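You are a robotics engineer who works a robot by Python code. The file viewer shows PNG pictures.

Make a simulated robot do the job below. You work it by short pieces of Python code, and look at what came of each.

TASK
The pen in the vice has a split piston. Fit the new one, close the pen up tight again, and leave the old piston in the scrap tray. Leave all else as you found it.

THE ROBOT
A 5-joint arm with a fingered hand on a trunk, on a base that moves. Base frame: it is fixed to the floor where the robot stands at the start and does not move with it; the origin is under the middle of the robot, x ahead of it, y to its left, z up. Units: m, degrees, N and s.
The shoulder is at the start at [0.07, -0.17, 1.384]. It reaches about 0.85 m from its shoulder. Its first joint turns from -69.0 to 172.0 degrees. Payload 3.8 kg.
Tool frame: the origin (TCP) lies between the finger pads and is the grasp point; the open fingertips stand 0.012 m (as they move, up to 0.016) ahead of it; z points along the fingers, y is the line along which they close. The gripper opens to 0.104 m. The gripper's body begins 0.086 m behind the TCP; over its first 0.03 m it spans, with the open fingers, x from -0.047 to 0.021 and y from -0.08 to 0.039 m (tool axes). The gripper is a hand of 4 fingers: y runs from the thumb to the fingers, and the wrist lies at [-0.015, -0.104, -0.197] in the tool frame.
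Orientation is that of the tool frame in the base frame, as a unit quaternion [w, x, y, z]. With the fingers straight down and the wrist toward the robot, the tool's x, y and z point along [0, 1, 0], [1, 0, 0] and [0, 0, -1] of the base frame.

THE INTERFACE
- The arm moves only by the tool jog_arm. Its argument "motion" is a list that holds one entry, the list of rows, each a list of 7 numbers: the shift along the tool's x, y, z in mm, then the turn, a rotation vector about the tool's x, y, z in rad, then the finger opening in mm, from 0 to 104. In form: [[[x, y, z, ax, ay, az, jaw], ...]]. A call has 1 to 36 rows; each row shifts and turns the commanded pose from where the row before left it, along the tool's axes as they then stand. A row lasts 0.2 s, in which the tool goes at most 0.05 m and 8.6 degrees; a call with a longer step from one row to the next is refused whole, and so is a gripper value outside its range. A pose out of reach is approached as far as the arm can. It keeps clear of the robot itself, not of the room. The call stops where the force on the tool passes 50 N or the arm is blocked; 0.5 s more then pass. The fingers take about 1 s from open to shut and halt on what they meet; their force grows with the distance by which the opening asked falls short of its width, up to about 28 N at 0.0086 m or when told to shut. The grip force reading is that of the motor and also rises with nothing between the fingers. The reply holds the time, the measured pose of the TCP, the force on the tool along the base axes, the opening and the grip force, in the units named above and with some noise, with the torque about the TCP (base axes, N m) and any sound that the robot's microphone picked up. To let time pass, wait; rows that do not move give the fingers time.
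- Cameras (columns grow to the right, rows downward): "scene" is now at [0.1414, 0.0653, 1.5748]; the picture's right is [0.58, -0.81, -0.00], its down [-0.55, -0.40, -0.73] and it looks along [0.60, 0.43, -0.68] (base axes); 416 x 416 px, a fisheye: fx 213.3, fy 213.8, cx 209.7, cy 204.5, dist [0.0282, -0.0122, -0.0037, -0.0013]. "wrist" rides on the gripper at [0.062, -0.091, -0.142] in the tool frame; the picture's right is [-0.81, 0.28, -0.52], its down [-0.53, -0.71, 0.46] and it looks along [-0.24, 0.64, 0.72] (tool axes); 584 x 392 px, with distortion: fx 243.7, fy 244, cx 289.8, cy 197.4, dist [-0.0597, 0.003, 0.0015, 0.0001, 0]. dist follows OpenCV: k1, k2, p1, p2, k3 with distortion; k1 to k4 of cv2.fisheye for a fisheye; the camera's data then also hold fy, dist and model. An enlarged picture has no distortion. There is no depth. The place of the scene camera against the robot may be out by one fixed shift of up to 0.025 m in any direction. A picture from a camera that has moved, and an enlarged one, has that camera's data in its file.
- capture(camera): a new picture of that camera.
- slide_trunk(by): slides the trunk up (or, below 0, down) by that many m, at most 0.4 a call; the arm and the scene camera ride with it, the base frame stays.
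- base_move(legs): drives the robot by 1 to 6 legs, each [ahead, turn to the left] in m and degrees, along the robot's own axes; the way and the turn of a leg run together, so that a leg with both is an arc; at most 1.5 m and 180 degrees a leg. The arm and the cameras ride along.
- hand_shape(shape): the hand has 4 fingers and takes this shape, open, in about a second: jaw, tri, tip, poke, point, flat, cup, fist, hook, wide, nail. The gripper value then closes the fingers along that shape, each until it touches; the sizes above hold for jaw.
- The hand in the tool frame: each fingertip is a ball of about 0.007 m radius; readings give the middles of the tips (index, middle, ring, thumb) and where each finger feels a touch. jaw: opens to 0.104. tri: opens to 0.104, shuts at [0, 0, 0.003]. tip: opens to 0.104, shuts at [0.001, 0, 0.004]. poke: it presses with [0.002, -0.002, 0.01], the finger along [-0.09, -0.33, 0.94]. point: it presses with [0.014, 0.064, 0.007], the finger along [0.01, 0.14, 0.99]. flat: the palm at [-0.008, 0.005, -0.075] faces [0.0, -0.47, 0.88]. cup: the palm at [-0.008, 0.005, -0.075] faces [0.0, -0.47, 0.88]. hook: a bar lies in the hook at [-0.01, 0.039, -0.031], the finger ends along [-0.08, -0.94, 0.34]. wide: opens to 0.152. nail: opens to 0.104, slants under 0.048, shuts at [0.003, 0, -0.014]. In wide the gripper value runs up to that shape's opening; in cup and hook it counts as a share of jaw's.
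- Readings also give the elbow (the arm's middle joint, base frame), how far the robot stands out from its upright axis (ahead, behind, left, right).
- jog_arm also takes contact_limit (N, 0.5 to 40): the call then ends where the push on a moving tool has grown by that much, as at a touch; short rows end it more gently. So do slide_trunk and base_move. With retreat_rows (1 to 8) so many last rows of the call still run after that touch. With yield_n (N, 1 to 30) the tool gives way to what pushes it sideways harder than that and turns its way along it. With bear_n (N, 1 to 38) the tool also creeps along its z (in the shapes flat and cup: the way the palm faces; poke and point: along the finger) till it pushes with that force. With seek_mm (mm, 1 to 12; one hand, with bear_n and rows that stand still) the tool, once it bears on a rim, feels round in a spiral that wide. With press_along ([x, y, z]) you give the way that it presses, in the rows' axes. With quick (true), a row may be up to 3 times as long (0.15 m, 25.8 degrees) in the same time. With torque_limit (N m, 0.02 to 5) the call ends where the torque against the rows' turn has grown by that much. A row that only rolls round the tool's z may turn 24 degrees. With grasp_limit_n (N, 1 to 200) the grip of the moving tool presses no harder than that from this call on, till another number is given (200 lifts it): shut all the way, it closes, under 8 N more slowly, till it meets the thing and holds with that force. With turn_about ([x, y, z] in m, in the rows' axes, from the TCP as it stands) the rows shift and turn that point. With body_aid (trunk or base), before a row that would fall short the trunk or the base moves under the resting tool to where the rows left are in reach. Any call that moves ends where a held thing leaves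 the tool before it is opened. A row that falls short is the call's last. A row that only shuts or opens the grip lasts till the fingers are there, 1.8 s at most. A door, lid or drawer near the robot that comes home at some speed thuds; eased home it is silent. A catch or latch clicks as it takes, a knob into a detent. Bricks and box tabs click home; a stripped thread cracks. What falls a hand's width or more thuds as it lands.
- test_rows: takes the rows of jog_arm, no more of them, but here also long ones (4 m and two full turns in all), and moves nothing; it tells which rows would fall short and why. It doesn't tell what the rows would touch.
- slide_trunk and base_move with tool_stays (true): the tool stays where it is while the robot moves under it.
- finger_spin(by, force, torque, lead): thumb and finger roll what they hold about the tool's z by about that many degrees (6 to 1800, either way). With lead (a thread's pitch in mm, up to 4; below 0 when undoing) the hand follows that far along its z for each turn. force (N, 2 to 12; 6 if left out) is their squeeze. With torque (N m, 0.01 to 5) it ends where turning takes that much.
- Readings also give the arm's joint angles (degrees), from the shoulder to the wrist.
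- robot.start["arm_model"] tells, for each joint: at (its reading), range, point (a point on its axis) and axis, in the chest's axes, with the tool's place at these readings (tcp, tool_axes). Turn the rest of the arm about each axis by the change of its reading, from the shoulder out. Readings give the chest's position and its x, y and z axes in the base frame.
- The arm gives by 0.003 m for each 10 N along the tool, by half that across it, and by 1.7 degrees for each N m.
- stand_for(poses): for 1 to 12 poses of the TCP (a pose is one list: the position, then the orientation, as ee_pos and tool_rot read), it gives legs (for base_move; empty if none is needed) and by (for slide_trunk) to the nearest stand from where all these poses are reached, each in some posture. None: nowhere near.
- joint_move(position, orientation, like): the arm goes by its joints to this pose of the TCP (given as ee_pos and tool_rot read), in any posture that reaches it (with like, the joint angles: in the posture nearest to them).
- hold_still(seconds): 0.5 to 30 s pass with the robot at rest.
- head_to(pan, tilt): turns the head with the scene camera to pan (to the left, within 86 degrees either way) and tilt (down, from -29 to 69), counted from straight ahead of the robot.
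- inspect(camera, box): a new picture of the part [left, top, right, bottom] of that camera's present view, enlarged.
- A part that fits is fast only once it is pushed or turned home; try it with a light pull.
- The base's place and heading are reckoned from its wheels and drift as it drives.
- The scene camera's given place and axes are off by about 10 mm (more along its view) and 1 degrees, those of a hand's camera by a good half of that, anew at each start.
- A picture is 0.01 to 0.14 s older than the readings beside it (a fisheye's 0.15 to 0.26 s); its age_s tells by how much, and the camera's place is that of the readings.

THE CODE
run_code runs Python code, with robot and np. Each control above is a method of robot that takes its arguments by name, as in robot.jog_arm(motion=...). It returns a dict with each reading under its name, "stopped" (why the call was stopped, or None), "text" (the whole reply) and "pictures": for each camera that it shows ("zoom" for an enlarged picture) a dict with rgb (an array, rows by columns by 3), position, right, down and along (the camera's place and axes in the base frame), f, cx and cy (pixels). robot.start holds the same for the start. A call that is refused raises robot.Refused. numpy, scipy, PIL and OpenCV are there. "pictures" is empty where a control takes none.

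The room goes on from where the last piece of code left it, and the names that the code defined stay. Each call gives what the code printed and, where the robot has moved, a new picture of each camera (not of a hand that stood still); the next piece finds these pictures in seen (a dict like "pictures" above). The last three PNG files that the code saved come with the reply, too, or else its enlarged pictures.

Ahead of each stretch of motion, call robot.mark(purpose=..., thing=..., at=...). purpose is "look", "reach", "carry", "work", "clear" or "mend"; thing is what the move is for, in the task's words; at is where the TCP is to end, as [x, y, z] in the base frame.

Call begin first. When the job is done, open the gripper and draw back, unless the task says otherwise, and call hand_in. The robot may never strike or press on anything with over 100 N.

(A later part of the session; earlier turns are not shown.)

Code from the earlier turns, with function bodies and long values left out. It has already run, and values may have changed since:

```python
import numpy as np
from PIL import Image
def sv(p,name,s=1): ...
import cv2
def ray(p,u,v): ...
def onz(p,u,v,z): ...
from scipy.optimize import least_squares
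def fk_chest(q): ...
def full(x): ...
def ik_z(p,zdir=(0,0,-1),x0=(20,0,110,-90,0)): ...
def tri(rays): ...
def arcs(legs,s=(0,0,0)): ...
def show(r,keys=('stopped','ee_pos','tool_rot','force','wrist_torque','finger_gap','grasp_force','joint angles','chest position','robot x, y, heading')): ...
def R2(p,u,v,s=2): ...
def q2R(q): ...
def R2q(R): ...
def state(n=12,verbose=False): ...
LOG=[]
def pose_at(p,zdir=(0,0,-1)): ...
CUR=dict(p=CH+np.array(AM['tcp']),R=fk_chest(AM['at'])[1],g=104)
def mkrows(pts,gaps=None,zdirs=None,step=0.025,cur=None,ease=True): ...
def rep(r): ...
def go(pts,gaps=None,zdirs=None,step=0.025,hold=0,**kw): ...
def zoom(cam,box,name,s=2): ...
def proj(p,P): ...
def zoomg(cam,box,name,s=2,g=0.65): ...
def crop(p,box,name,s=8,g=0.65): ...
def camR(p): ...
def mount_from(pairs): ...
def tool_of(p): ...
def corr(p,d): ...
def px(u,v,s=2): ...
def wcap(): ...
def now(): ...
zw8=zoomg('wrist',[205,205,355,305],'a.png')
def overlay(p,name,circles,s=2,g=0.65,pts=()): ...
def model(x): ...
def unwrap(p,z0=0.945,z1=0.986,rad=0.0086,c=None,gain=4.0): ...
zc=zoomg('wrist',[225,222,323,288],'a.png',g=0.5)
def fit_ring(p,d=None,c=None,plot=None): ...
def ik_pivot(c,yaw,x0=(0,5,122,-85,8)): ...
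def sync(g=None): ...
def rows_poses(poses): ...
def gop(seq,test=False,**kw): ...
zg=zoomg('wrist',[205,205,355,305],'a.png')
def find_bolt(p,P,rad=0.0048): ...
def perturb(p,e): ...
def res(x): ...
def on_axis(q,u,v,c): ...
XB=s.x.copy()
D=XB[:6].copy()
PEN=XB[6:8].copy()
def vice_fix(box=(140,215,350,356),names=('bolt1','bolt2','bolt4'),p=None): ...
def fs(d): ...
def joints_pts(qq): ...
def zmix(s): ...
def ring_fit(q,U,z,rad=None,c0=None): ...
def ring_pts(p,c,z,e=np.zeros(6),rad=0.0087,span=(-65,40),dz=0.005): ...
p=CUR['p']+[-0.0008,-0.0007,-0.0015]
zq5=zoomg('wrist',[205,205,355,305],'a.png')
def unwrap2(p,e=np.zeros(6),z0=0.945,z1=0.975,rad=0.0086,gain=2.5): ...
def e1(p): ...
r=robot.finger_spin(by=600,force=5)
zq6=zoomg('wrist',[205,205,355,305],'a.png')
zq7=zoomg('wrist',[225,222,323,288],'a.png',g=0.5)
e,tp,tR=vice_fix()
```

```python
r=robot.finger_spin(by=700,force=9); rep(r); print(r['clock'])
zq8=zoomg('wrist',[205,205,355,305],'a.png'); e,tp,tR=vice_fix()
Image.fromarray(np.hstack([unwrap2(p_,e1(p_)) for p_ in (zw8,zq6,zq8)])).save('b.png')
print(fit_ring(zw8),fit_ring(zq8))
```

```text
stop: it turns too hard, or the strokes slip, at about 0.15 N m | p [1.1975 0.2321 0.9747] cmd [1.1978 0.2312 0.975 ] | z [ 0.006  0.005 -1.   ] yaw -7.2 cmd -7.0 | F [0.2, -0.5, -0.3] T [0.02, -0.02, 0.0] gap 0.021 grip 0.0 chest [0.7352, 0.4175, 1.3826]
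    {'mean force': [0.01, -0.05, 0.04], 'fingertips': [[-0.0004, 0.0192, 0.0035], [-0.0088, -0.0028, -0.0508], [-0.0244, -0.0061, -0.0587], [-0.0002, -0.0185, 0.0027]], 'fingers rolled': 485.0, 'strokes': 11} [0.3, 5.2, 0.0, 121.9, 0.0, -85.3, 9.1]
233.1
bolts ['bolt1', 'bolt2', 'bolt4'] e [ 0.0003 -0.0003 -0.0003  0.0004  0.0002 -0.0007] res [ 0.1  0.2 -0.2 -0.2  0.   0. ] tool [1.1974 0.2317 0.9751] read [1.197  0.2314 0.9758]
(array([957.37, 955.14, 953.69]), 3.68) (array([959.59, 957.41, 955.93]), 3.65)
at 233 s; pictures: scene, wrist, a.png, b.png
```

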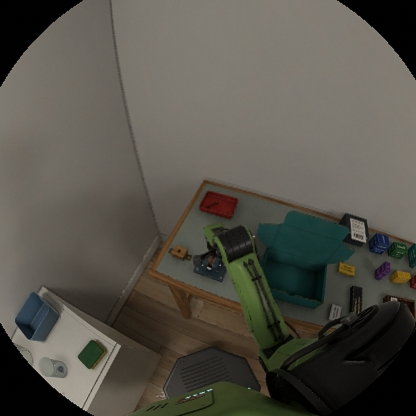

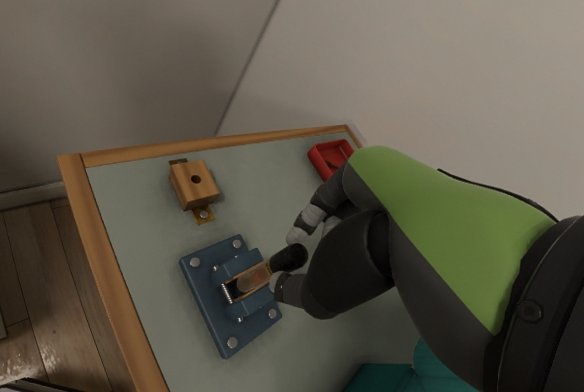

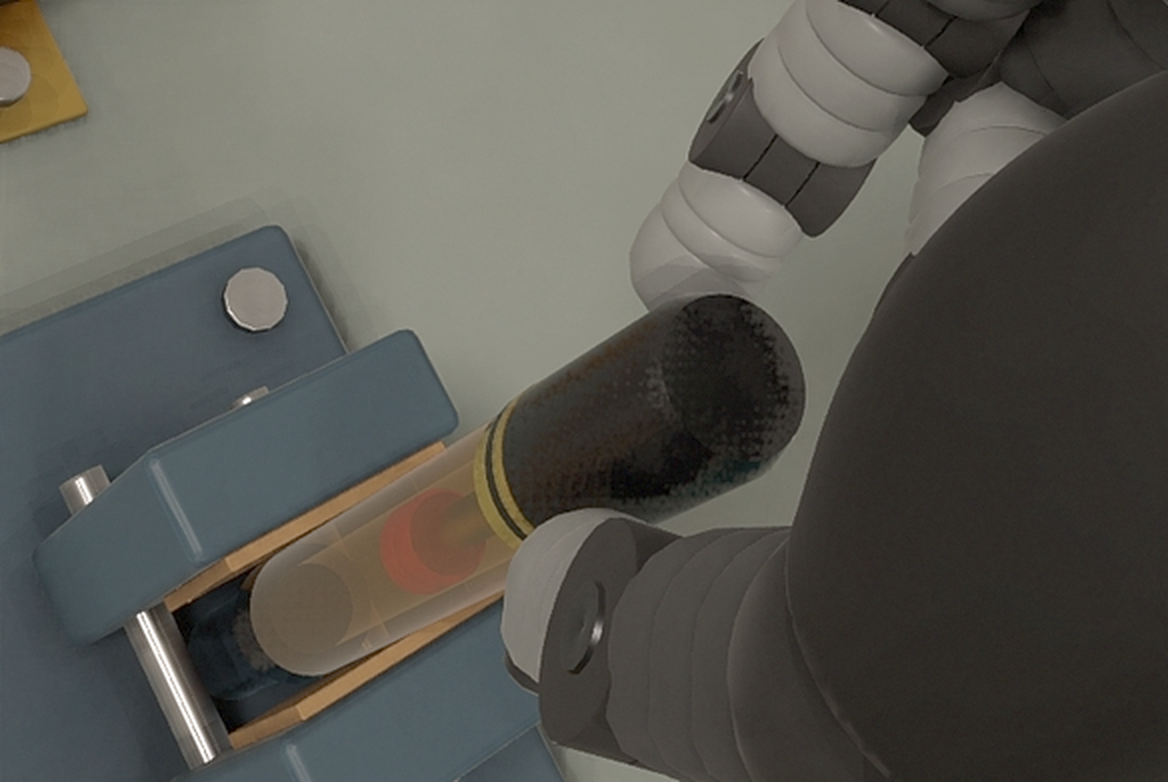

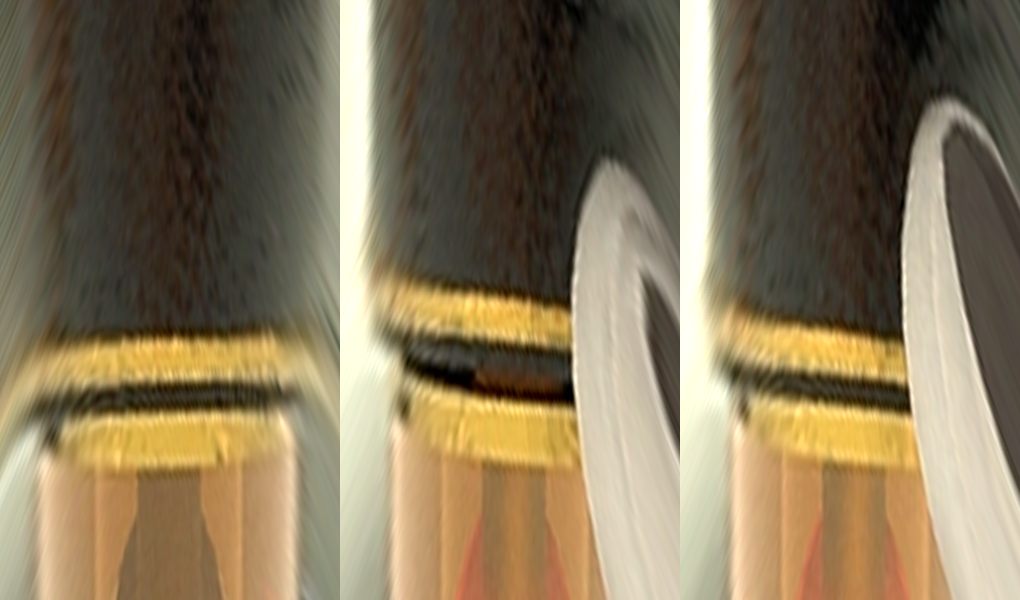

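```python
CUR['p']=tp.copy(); CUR['R']=pose_at(tp); CUR['g']=21
c=np.array([1.1982,0.2316,0.9715])
r=gop([(c,-2,26),(c,4,26),(c,4,0)]+[(c,4,0)]*6,grasp_limit_n=22)
TZ=[]
for y in (-2,-7,-11,-15,-19,-23):
    y0=TZ[-1][0] if TZ else 4
    r=gop([(c,(y+y0)/2,0),(c,y,0)],grasp_limit_n=22); TZ.append((y,r['wrist_torque'][2]))
    if r['stopped'] or r.get('heard') or r['wrist_torque'][2]>=0.14: break
print(TZ)
zq9=zoomg('wrist',[205,205,355,305],'a.png')
```

```text
stop: None | p [1.1979 0.2308 0.9738] cmd [1.1982 0.2317 0.975 ] | z [ 0.01  -0.118 -0.993] yaw 3.8 cmd 4.0 | F [-0.5, -0.4, -0.4] T [0.0, 0.01, 0.0] gap 0.0107 grip 22.1 chest [0.7353, 0.4171, 1.3826]
    {'mean force': [-0.49, -0.39, 0.13], 'fingertips': [[0.0004, 0.0121, 0.0043], [-0.0078, -0.0033, -0.0583], [-0.0251, -0.0053, -0.0665], [0.0005, -0.0132, 0.0024]], 'touch': [[0.0016, 0.0091, 0.0041], None, None, [0.0003, -0.009, 0.0026]], "joints allow a turn about the tool's z of": [0.0, 0.0]} [0.8, 4.0, 0.0, 121.6, 0.0, -85.0, -4.8]
stop: None | p [1.1981 0.2311 0.9739] cmd [1.1982 0.2315 0.975 ] | z [ 0.    -0.055 -0.998] yaw -2.1 cmd -2.0 | F [-0.7, 1.0, 0.3] T [-0.02, 0.01, 0.03] gap 0.0104 grip 22.3 chest [0.7352, 0.4175, 1.3826]
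    {'fingertips': [[0.0004, 0.0121, 0.0043], [-0.0077, -0.0022, -0.0598], [-0.0265, -0.0035, -0.066], [-0.0006, -0.0131, 0.0017]], 'touch': [[0.0005, 0.0096, 0.0043], None, None, [-0.0009, -0.0083, 0.0028]], "joints allow a turn about the tool's z of": [0.0, 0.0]} [0.7, 4.6, 0.0, 121.6, 0.0, -85.2, 2.6]
stop: None | p [1.1998 0.2325 0.9749] cmd [1.1982 0.2313 0.975 ] | z [ 0.003  0.005 -1.   ] yaw -7.1 cmd -7.0 | F [0.3, 1.8, -0.3] T [0.0, -0.01, 0.13] gap 0.0104 grip 21.4 chest [0.7339, 0.4182, 1.3842]
    {'fingertips': [[0.0004, 0.0121, 0.0043], [-0.0077, -0.0022, -0.0598], [-0.0265, -0.0035, -0.066], [-0.0019, -0.0118, 0.003]], 'touch': [[-0.0005, 0.009, 0.0035], None, None, [-0.0015, -0.009, 0.0026]], "joints allow a turn about the tool's z of": [0.0, 0.0]} [0.5, 5.2, 0.0, 121.7, 0.0, -85.5, 9.0]
stop: None | p [1.2002 0.2326 0.9748] cmd [1.1981 0.2311 0.975 ] | z [ 0.013  0.05  -0.999] yaw -11.0 cmd -11.0 | F [-1.1, 1.4, 0.4] T [-0.05, 0.01, 0.08] gap 0.0101 grip 21.7 chest [0.7336, 0.4183, 1.3849]
    {'fingertips': [[0.0004, 0.0121, 0.0043], [-0.0077, -0.0022, -0.0598], [-0.0265, -0.0035, -0.066], [-0.0033, -0.0128, 0.0035]], 'touch': [[0.0002, 0.0079, 0.0035], None, None, [-0.0021, -0.0086, 0.0021]], "joints allow a turn about the tool's z of": [0.0, 0.0]} [0.3, 5.5, 0.0, 121.7, 0.0, -85.0, 13.8]
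stop: None | p [1.1983 0.2304 0.9756] cmd [1.198 0.231 0.975] | z [ 0.027  0.093 -0.995] yaw -15.3 cmd -15.0 | F [1.1, -3.0, -0.4] T [-0.03, -0.04, 0.13] gap 0.01 grip 21.7 chest [0.7351, 0.4178, 1.3836]
    {'fingertips': [[0.0004, 0.0121, 0.0043], [-0.0077, -0.0022, -0.0598], [-0.0265, -0.0035, -0.066], [-0.0012, -0.0133, 0.0027]], 'touch': [[0.0014, 0.0089, 0.004], None, None, [0.0005, -0.0088, 0.0026]], "joints allow a turn about the tool's z of": [0.0, 0.0]} [-0.3, 6.1, 0.0, 122.1, 0.0, -84.8, 19.1]
stop: None | p [1.1984 0.2309 0.9757] cmd [1.1979 0.2309 0.9749] | z [ 0.054  0.134 -0.99 ] yaw -19.0 cmd -19.0 | F [0.5, -1.9, 0.4] T [-0.03, 0.01, 0.15] gap 0.01 grip 21.5 chest [0.7348, 0.4181, 1.3836]
    {'fingertips': [[0.0004, 0.0121, 0.0043], [-0.0077, -0.0022, -0.0598], [-0.0265, -0.0035, -0.066], [0.0001, -0.0137, 0.0022]], 'touch': [[0.0004, 0.0073, 0.0043], None, None, [0.0004, -0.009, 0.0024]], "joints allow a turn about the tool's z of": [0.0, 0.0]} [-1.2, 6.5, 0.0, 122.5, 0.0, -83.6, 24.0]
[(-2, 0.03), (-7, 0.13), (-11, 0.08), (-15, 0.13), (-19, 0.15)]
at 241 s; pictures: scene, wrist, a.png
```

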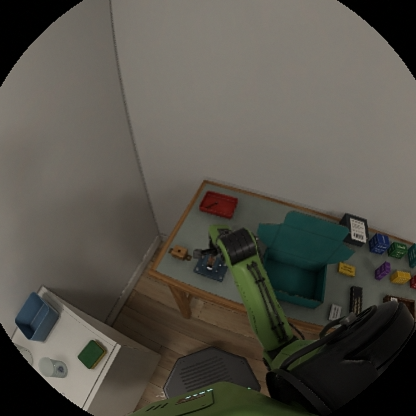

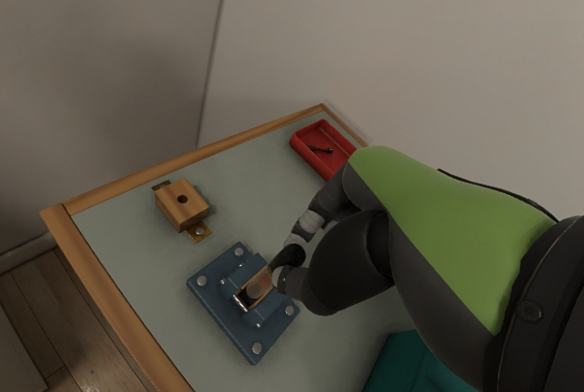

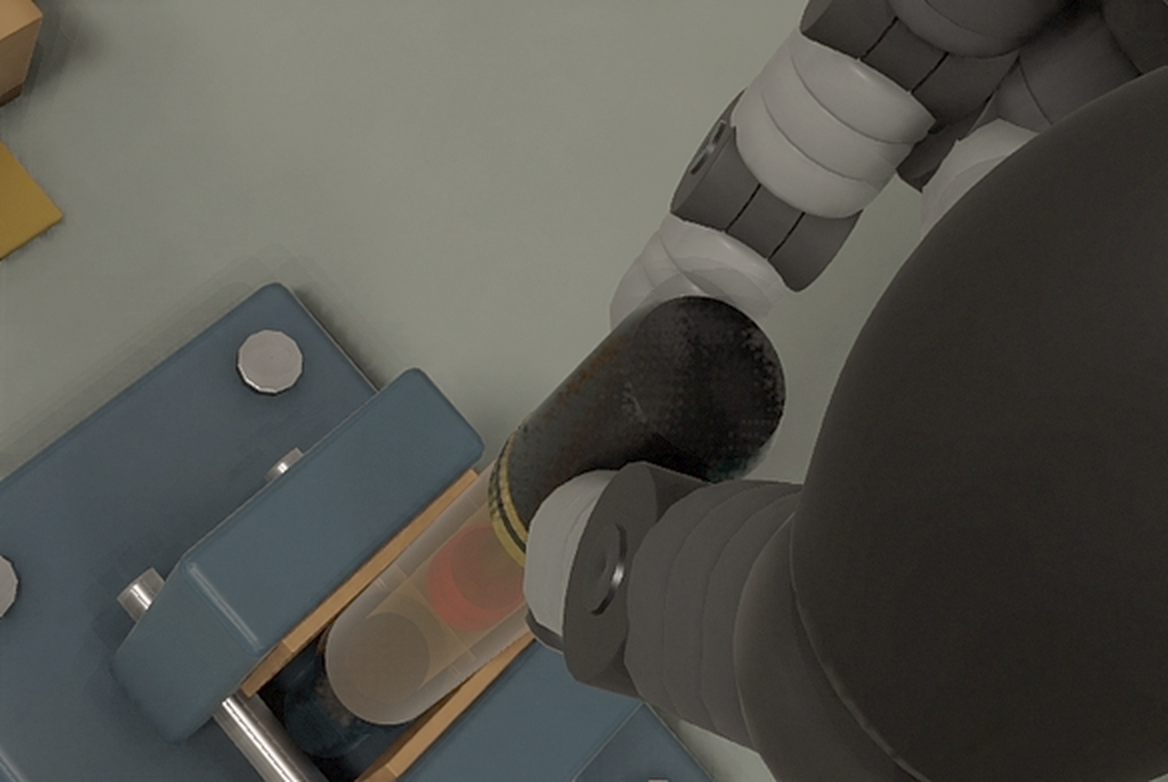

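```python
robot.mark(purpose='clear',thing='pen in the vice',at=[1.15,0.25,1.06])
r=gop([(c,-19,30)],grasp_limit_n=22)
path=[(1.198,0.2315,1.01),(1.185,0.237,1.045),(1.15,0.25,1.06)]
rows,end=mkrows(path,[45,60,70],zdirs=[(0.025,0.06,-1),(0,0,-1),(0,0,-1)],step=[0.014,0.02,0.02]); t=robot.test_rows(motion=[rows]); print(t['text'])
if 'every row' in t['text']: r=go(path,[45,60,70],zdirs=[(0.025,0.06,-1),(0,0,-1),(0,0,-1)],step=[0.014,0.02,0.02])
zend=zoomg('wrist',[190,215,330,309],'a.png'); zend2=zoomg('scene',[160,170,370,330],'b.png'); zend3=zoomg('scene',[195,186,242,223],'c.png')
print([ (i,x.get('heard')) for i,x in enumerate(LOG) if x.get('heard')])
```

```text
stop: None | p [1.1986 0.2309 0.9742] cmd [1.1979 0.2309 0.9749] | z [ 0.053  0.136 -0.989] yaw -19.2 cmd -19.0 | F [-0.7, 0.7, -0.8] T [0.01, -0.01, 0.02] gap 0.0297 grip 0.1 chest [0.7336, 0.4176, 1.3837]
    {'mean force': [0.16, -0.28, -0.24], 'fingertips': [[-0.0005, 0.0219, 0.0039], [-0.009, -0.0038, -0.0475], [-0.0247, -0.0078, -0.0549], [-0.0004, -0.0227, 0.0028]], "joints allow a turn about the tool's z of": [0.0, 0.0]} [-1.1, 6.5, 0.0, 122.4, 0.0, -83.8, 24.4]
every row is in reach
fingertips at the last pose, as now bent (base frame): [[1.172, 0.249, 1.056], [1.145, 0.242, 1.107], [1.141, 0.226, 1.115], [1.127, 0.252, 1.057]]
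stop: None | p [1.1504 0.2504 1.0594] cmd [1.15 0.25 1.06] | z [ 0.006  0.005 -1.   ] yaw -4.1 cmd -3.8 | F [0.1, 0.1, -0.6] T [0.0, -0.06, 0.01] gap 0.0723 grip 0.1 chest [0.7336, 0.4177, 1.3837]
    {'fingertips': [[0.0, 0.0422, 0.0045], [-0.009, -0.0038, -0.0475], [-0.0247, -0.0078, -0.0549], [-0.0002, -0.0433, 0.0021]], "joints allow a turn about the tool's z of": [0.0, 0.0]} [2.7, 2.8, 0.0, 140.4, 0.0, -105.9, 5.1]
[(27, 'pop'), (42, 'snap')]
at 245 s; pictures: scene, wrist, a.png, b.png, c.png
```

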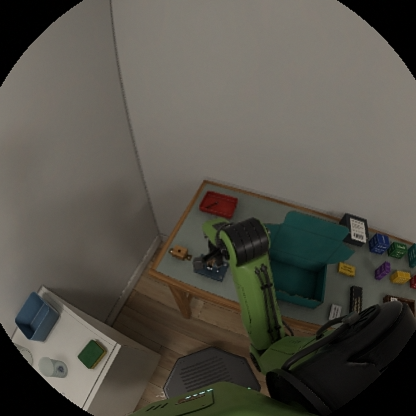

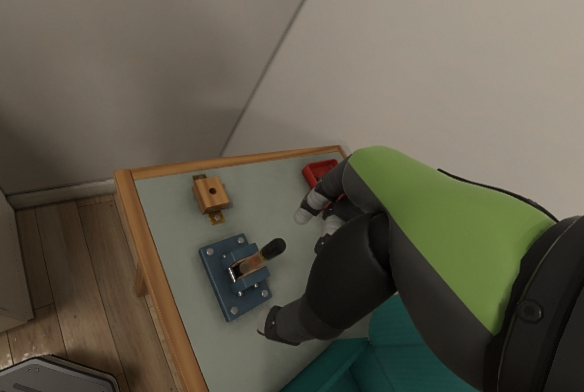

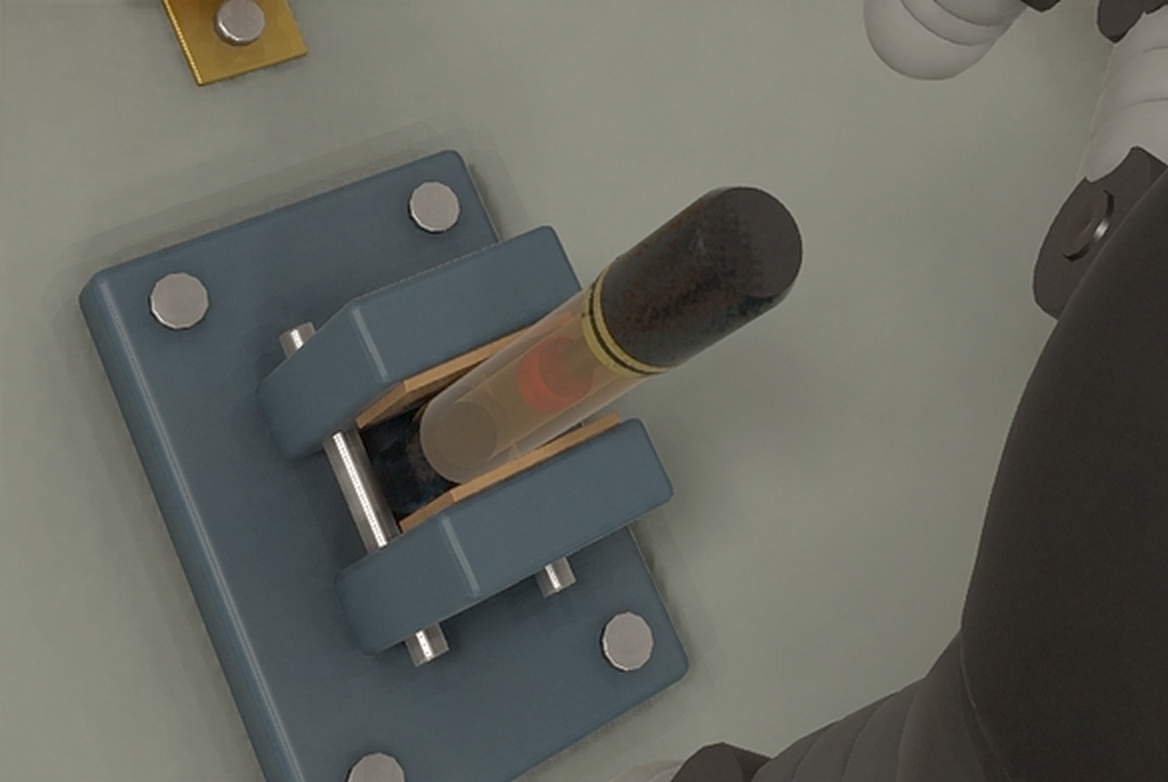

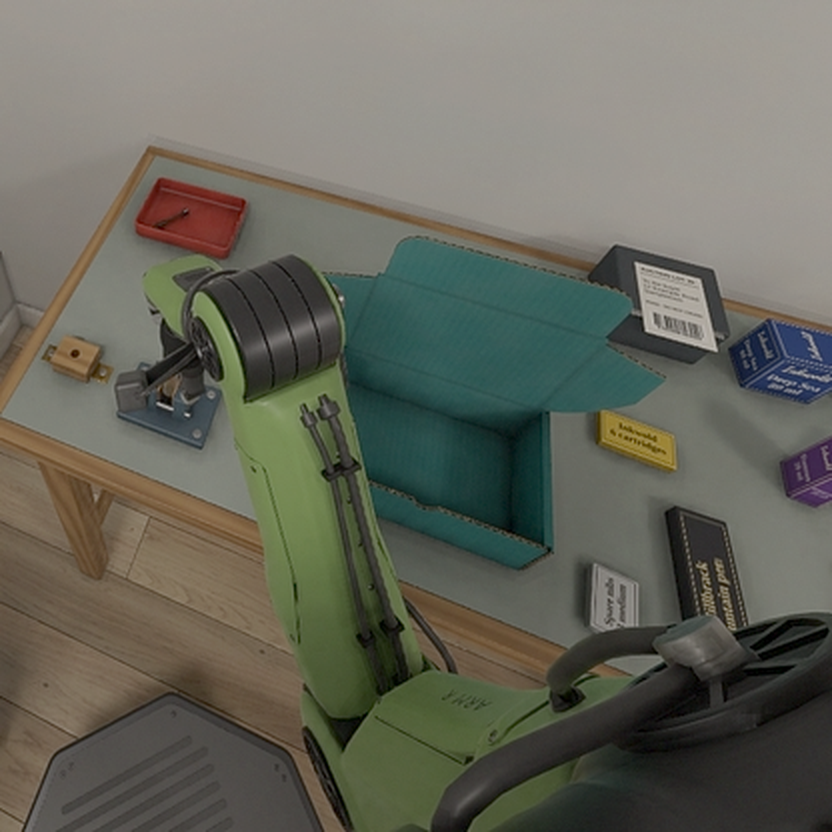

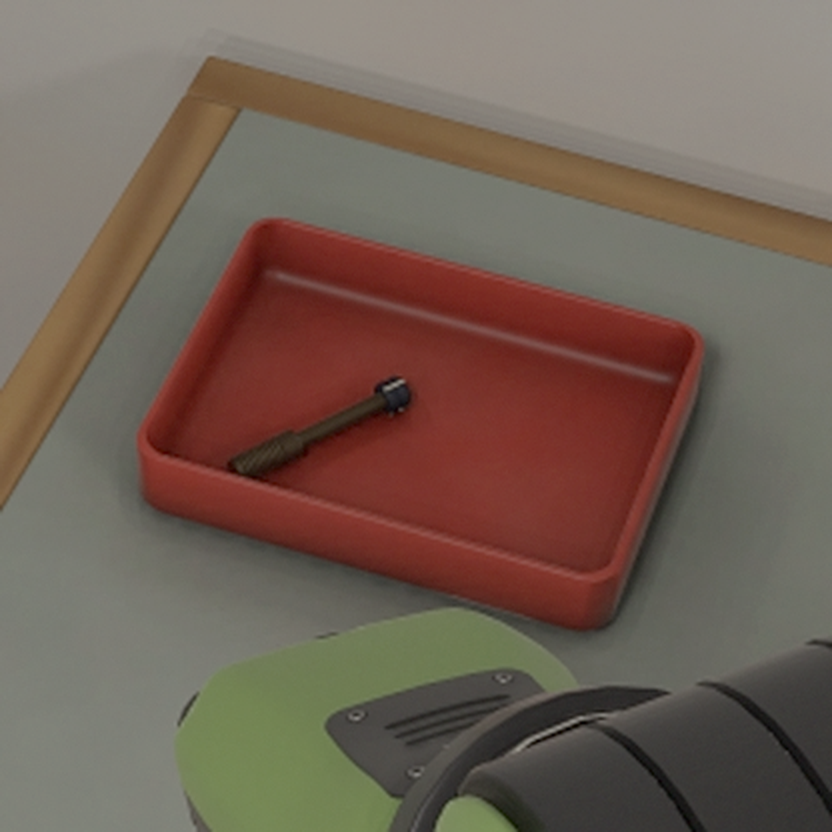

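Request:
hand_in()

```text
Handed in.
```

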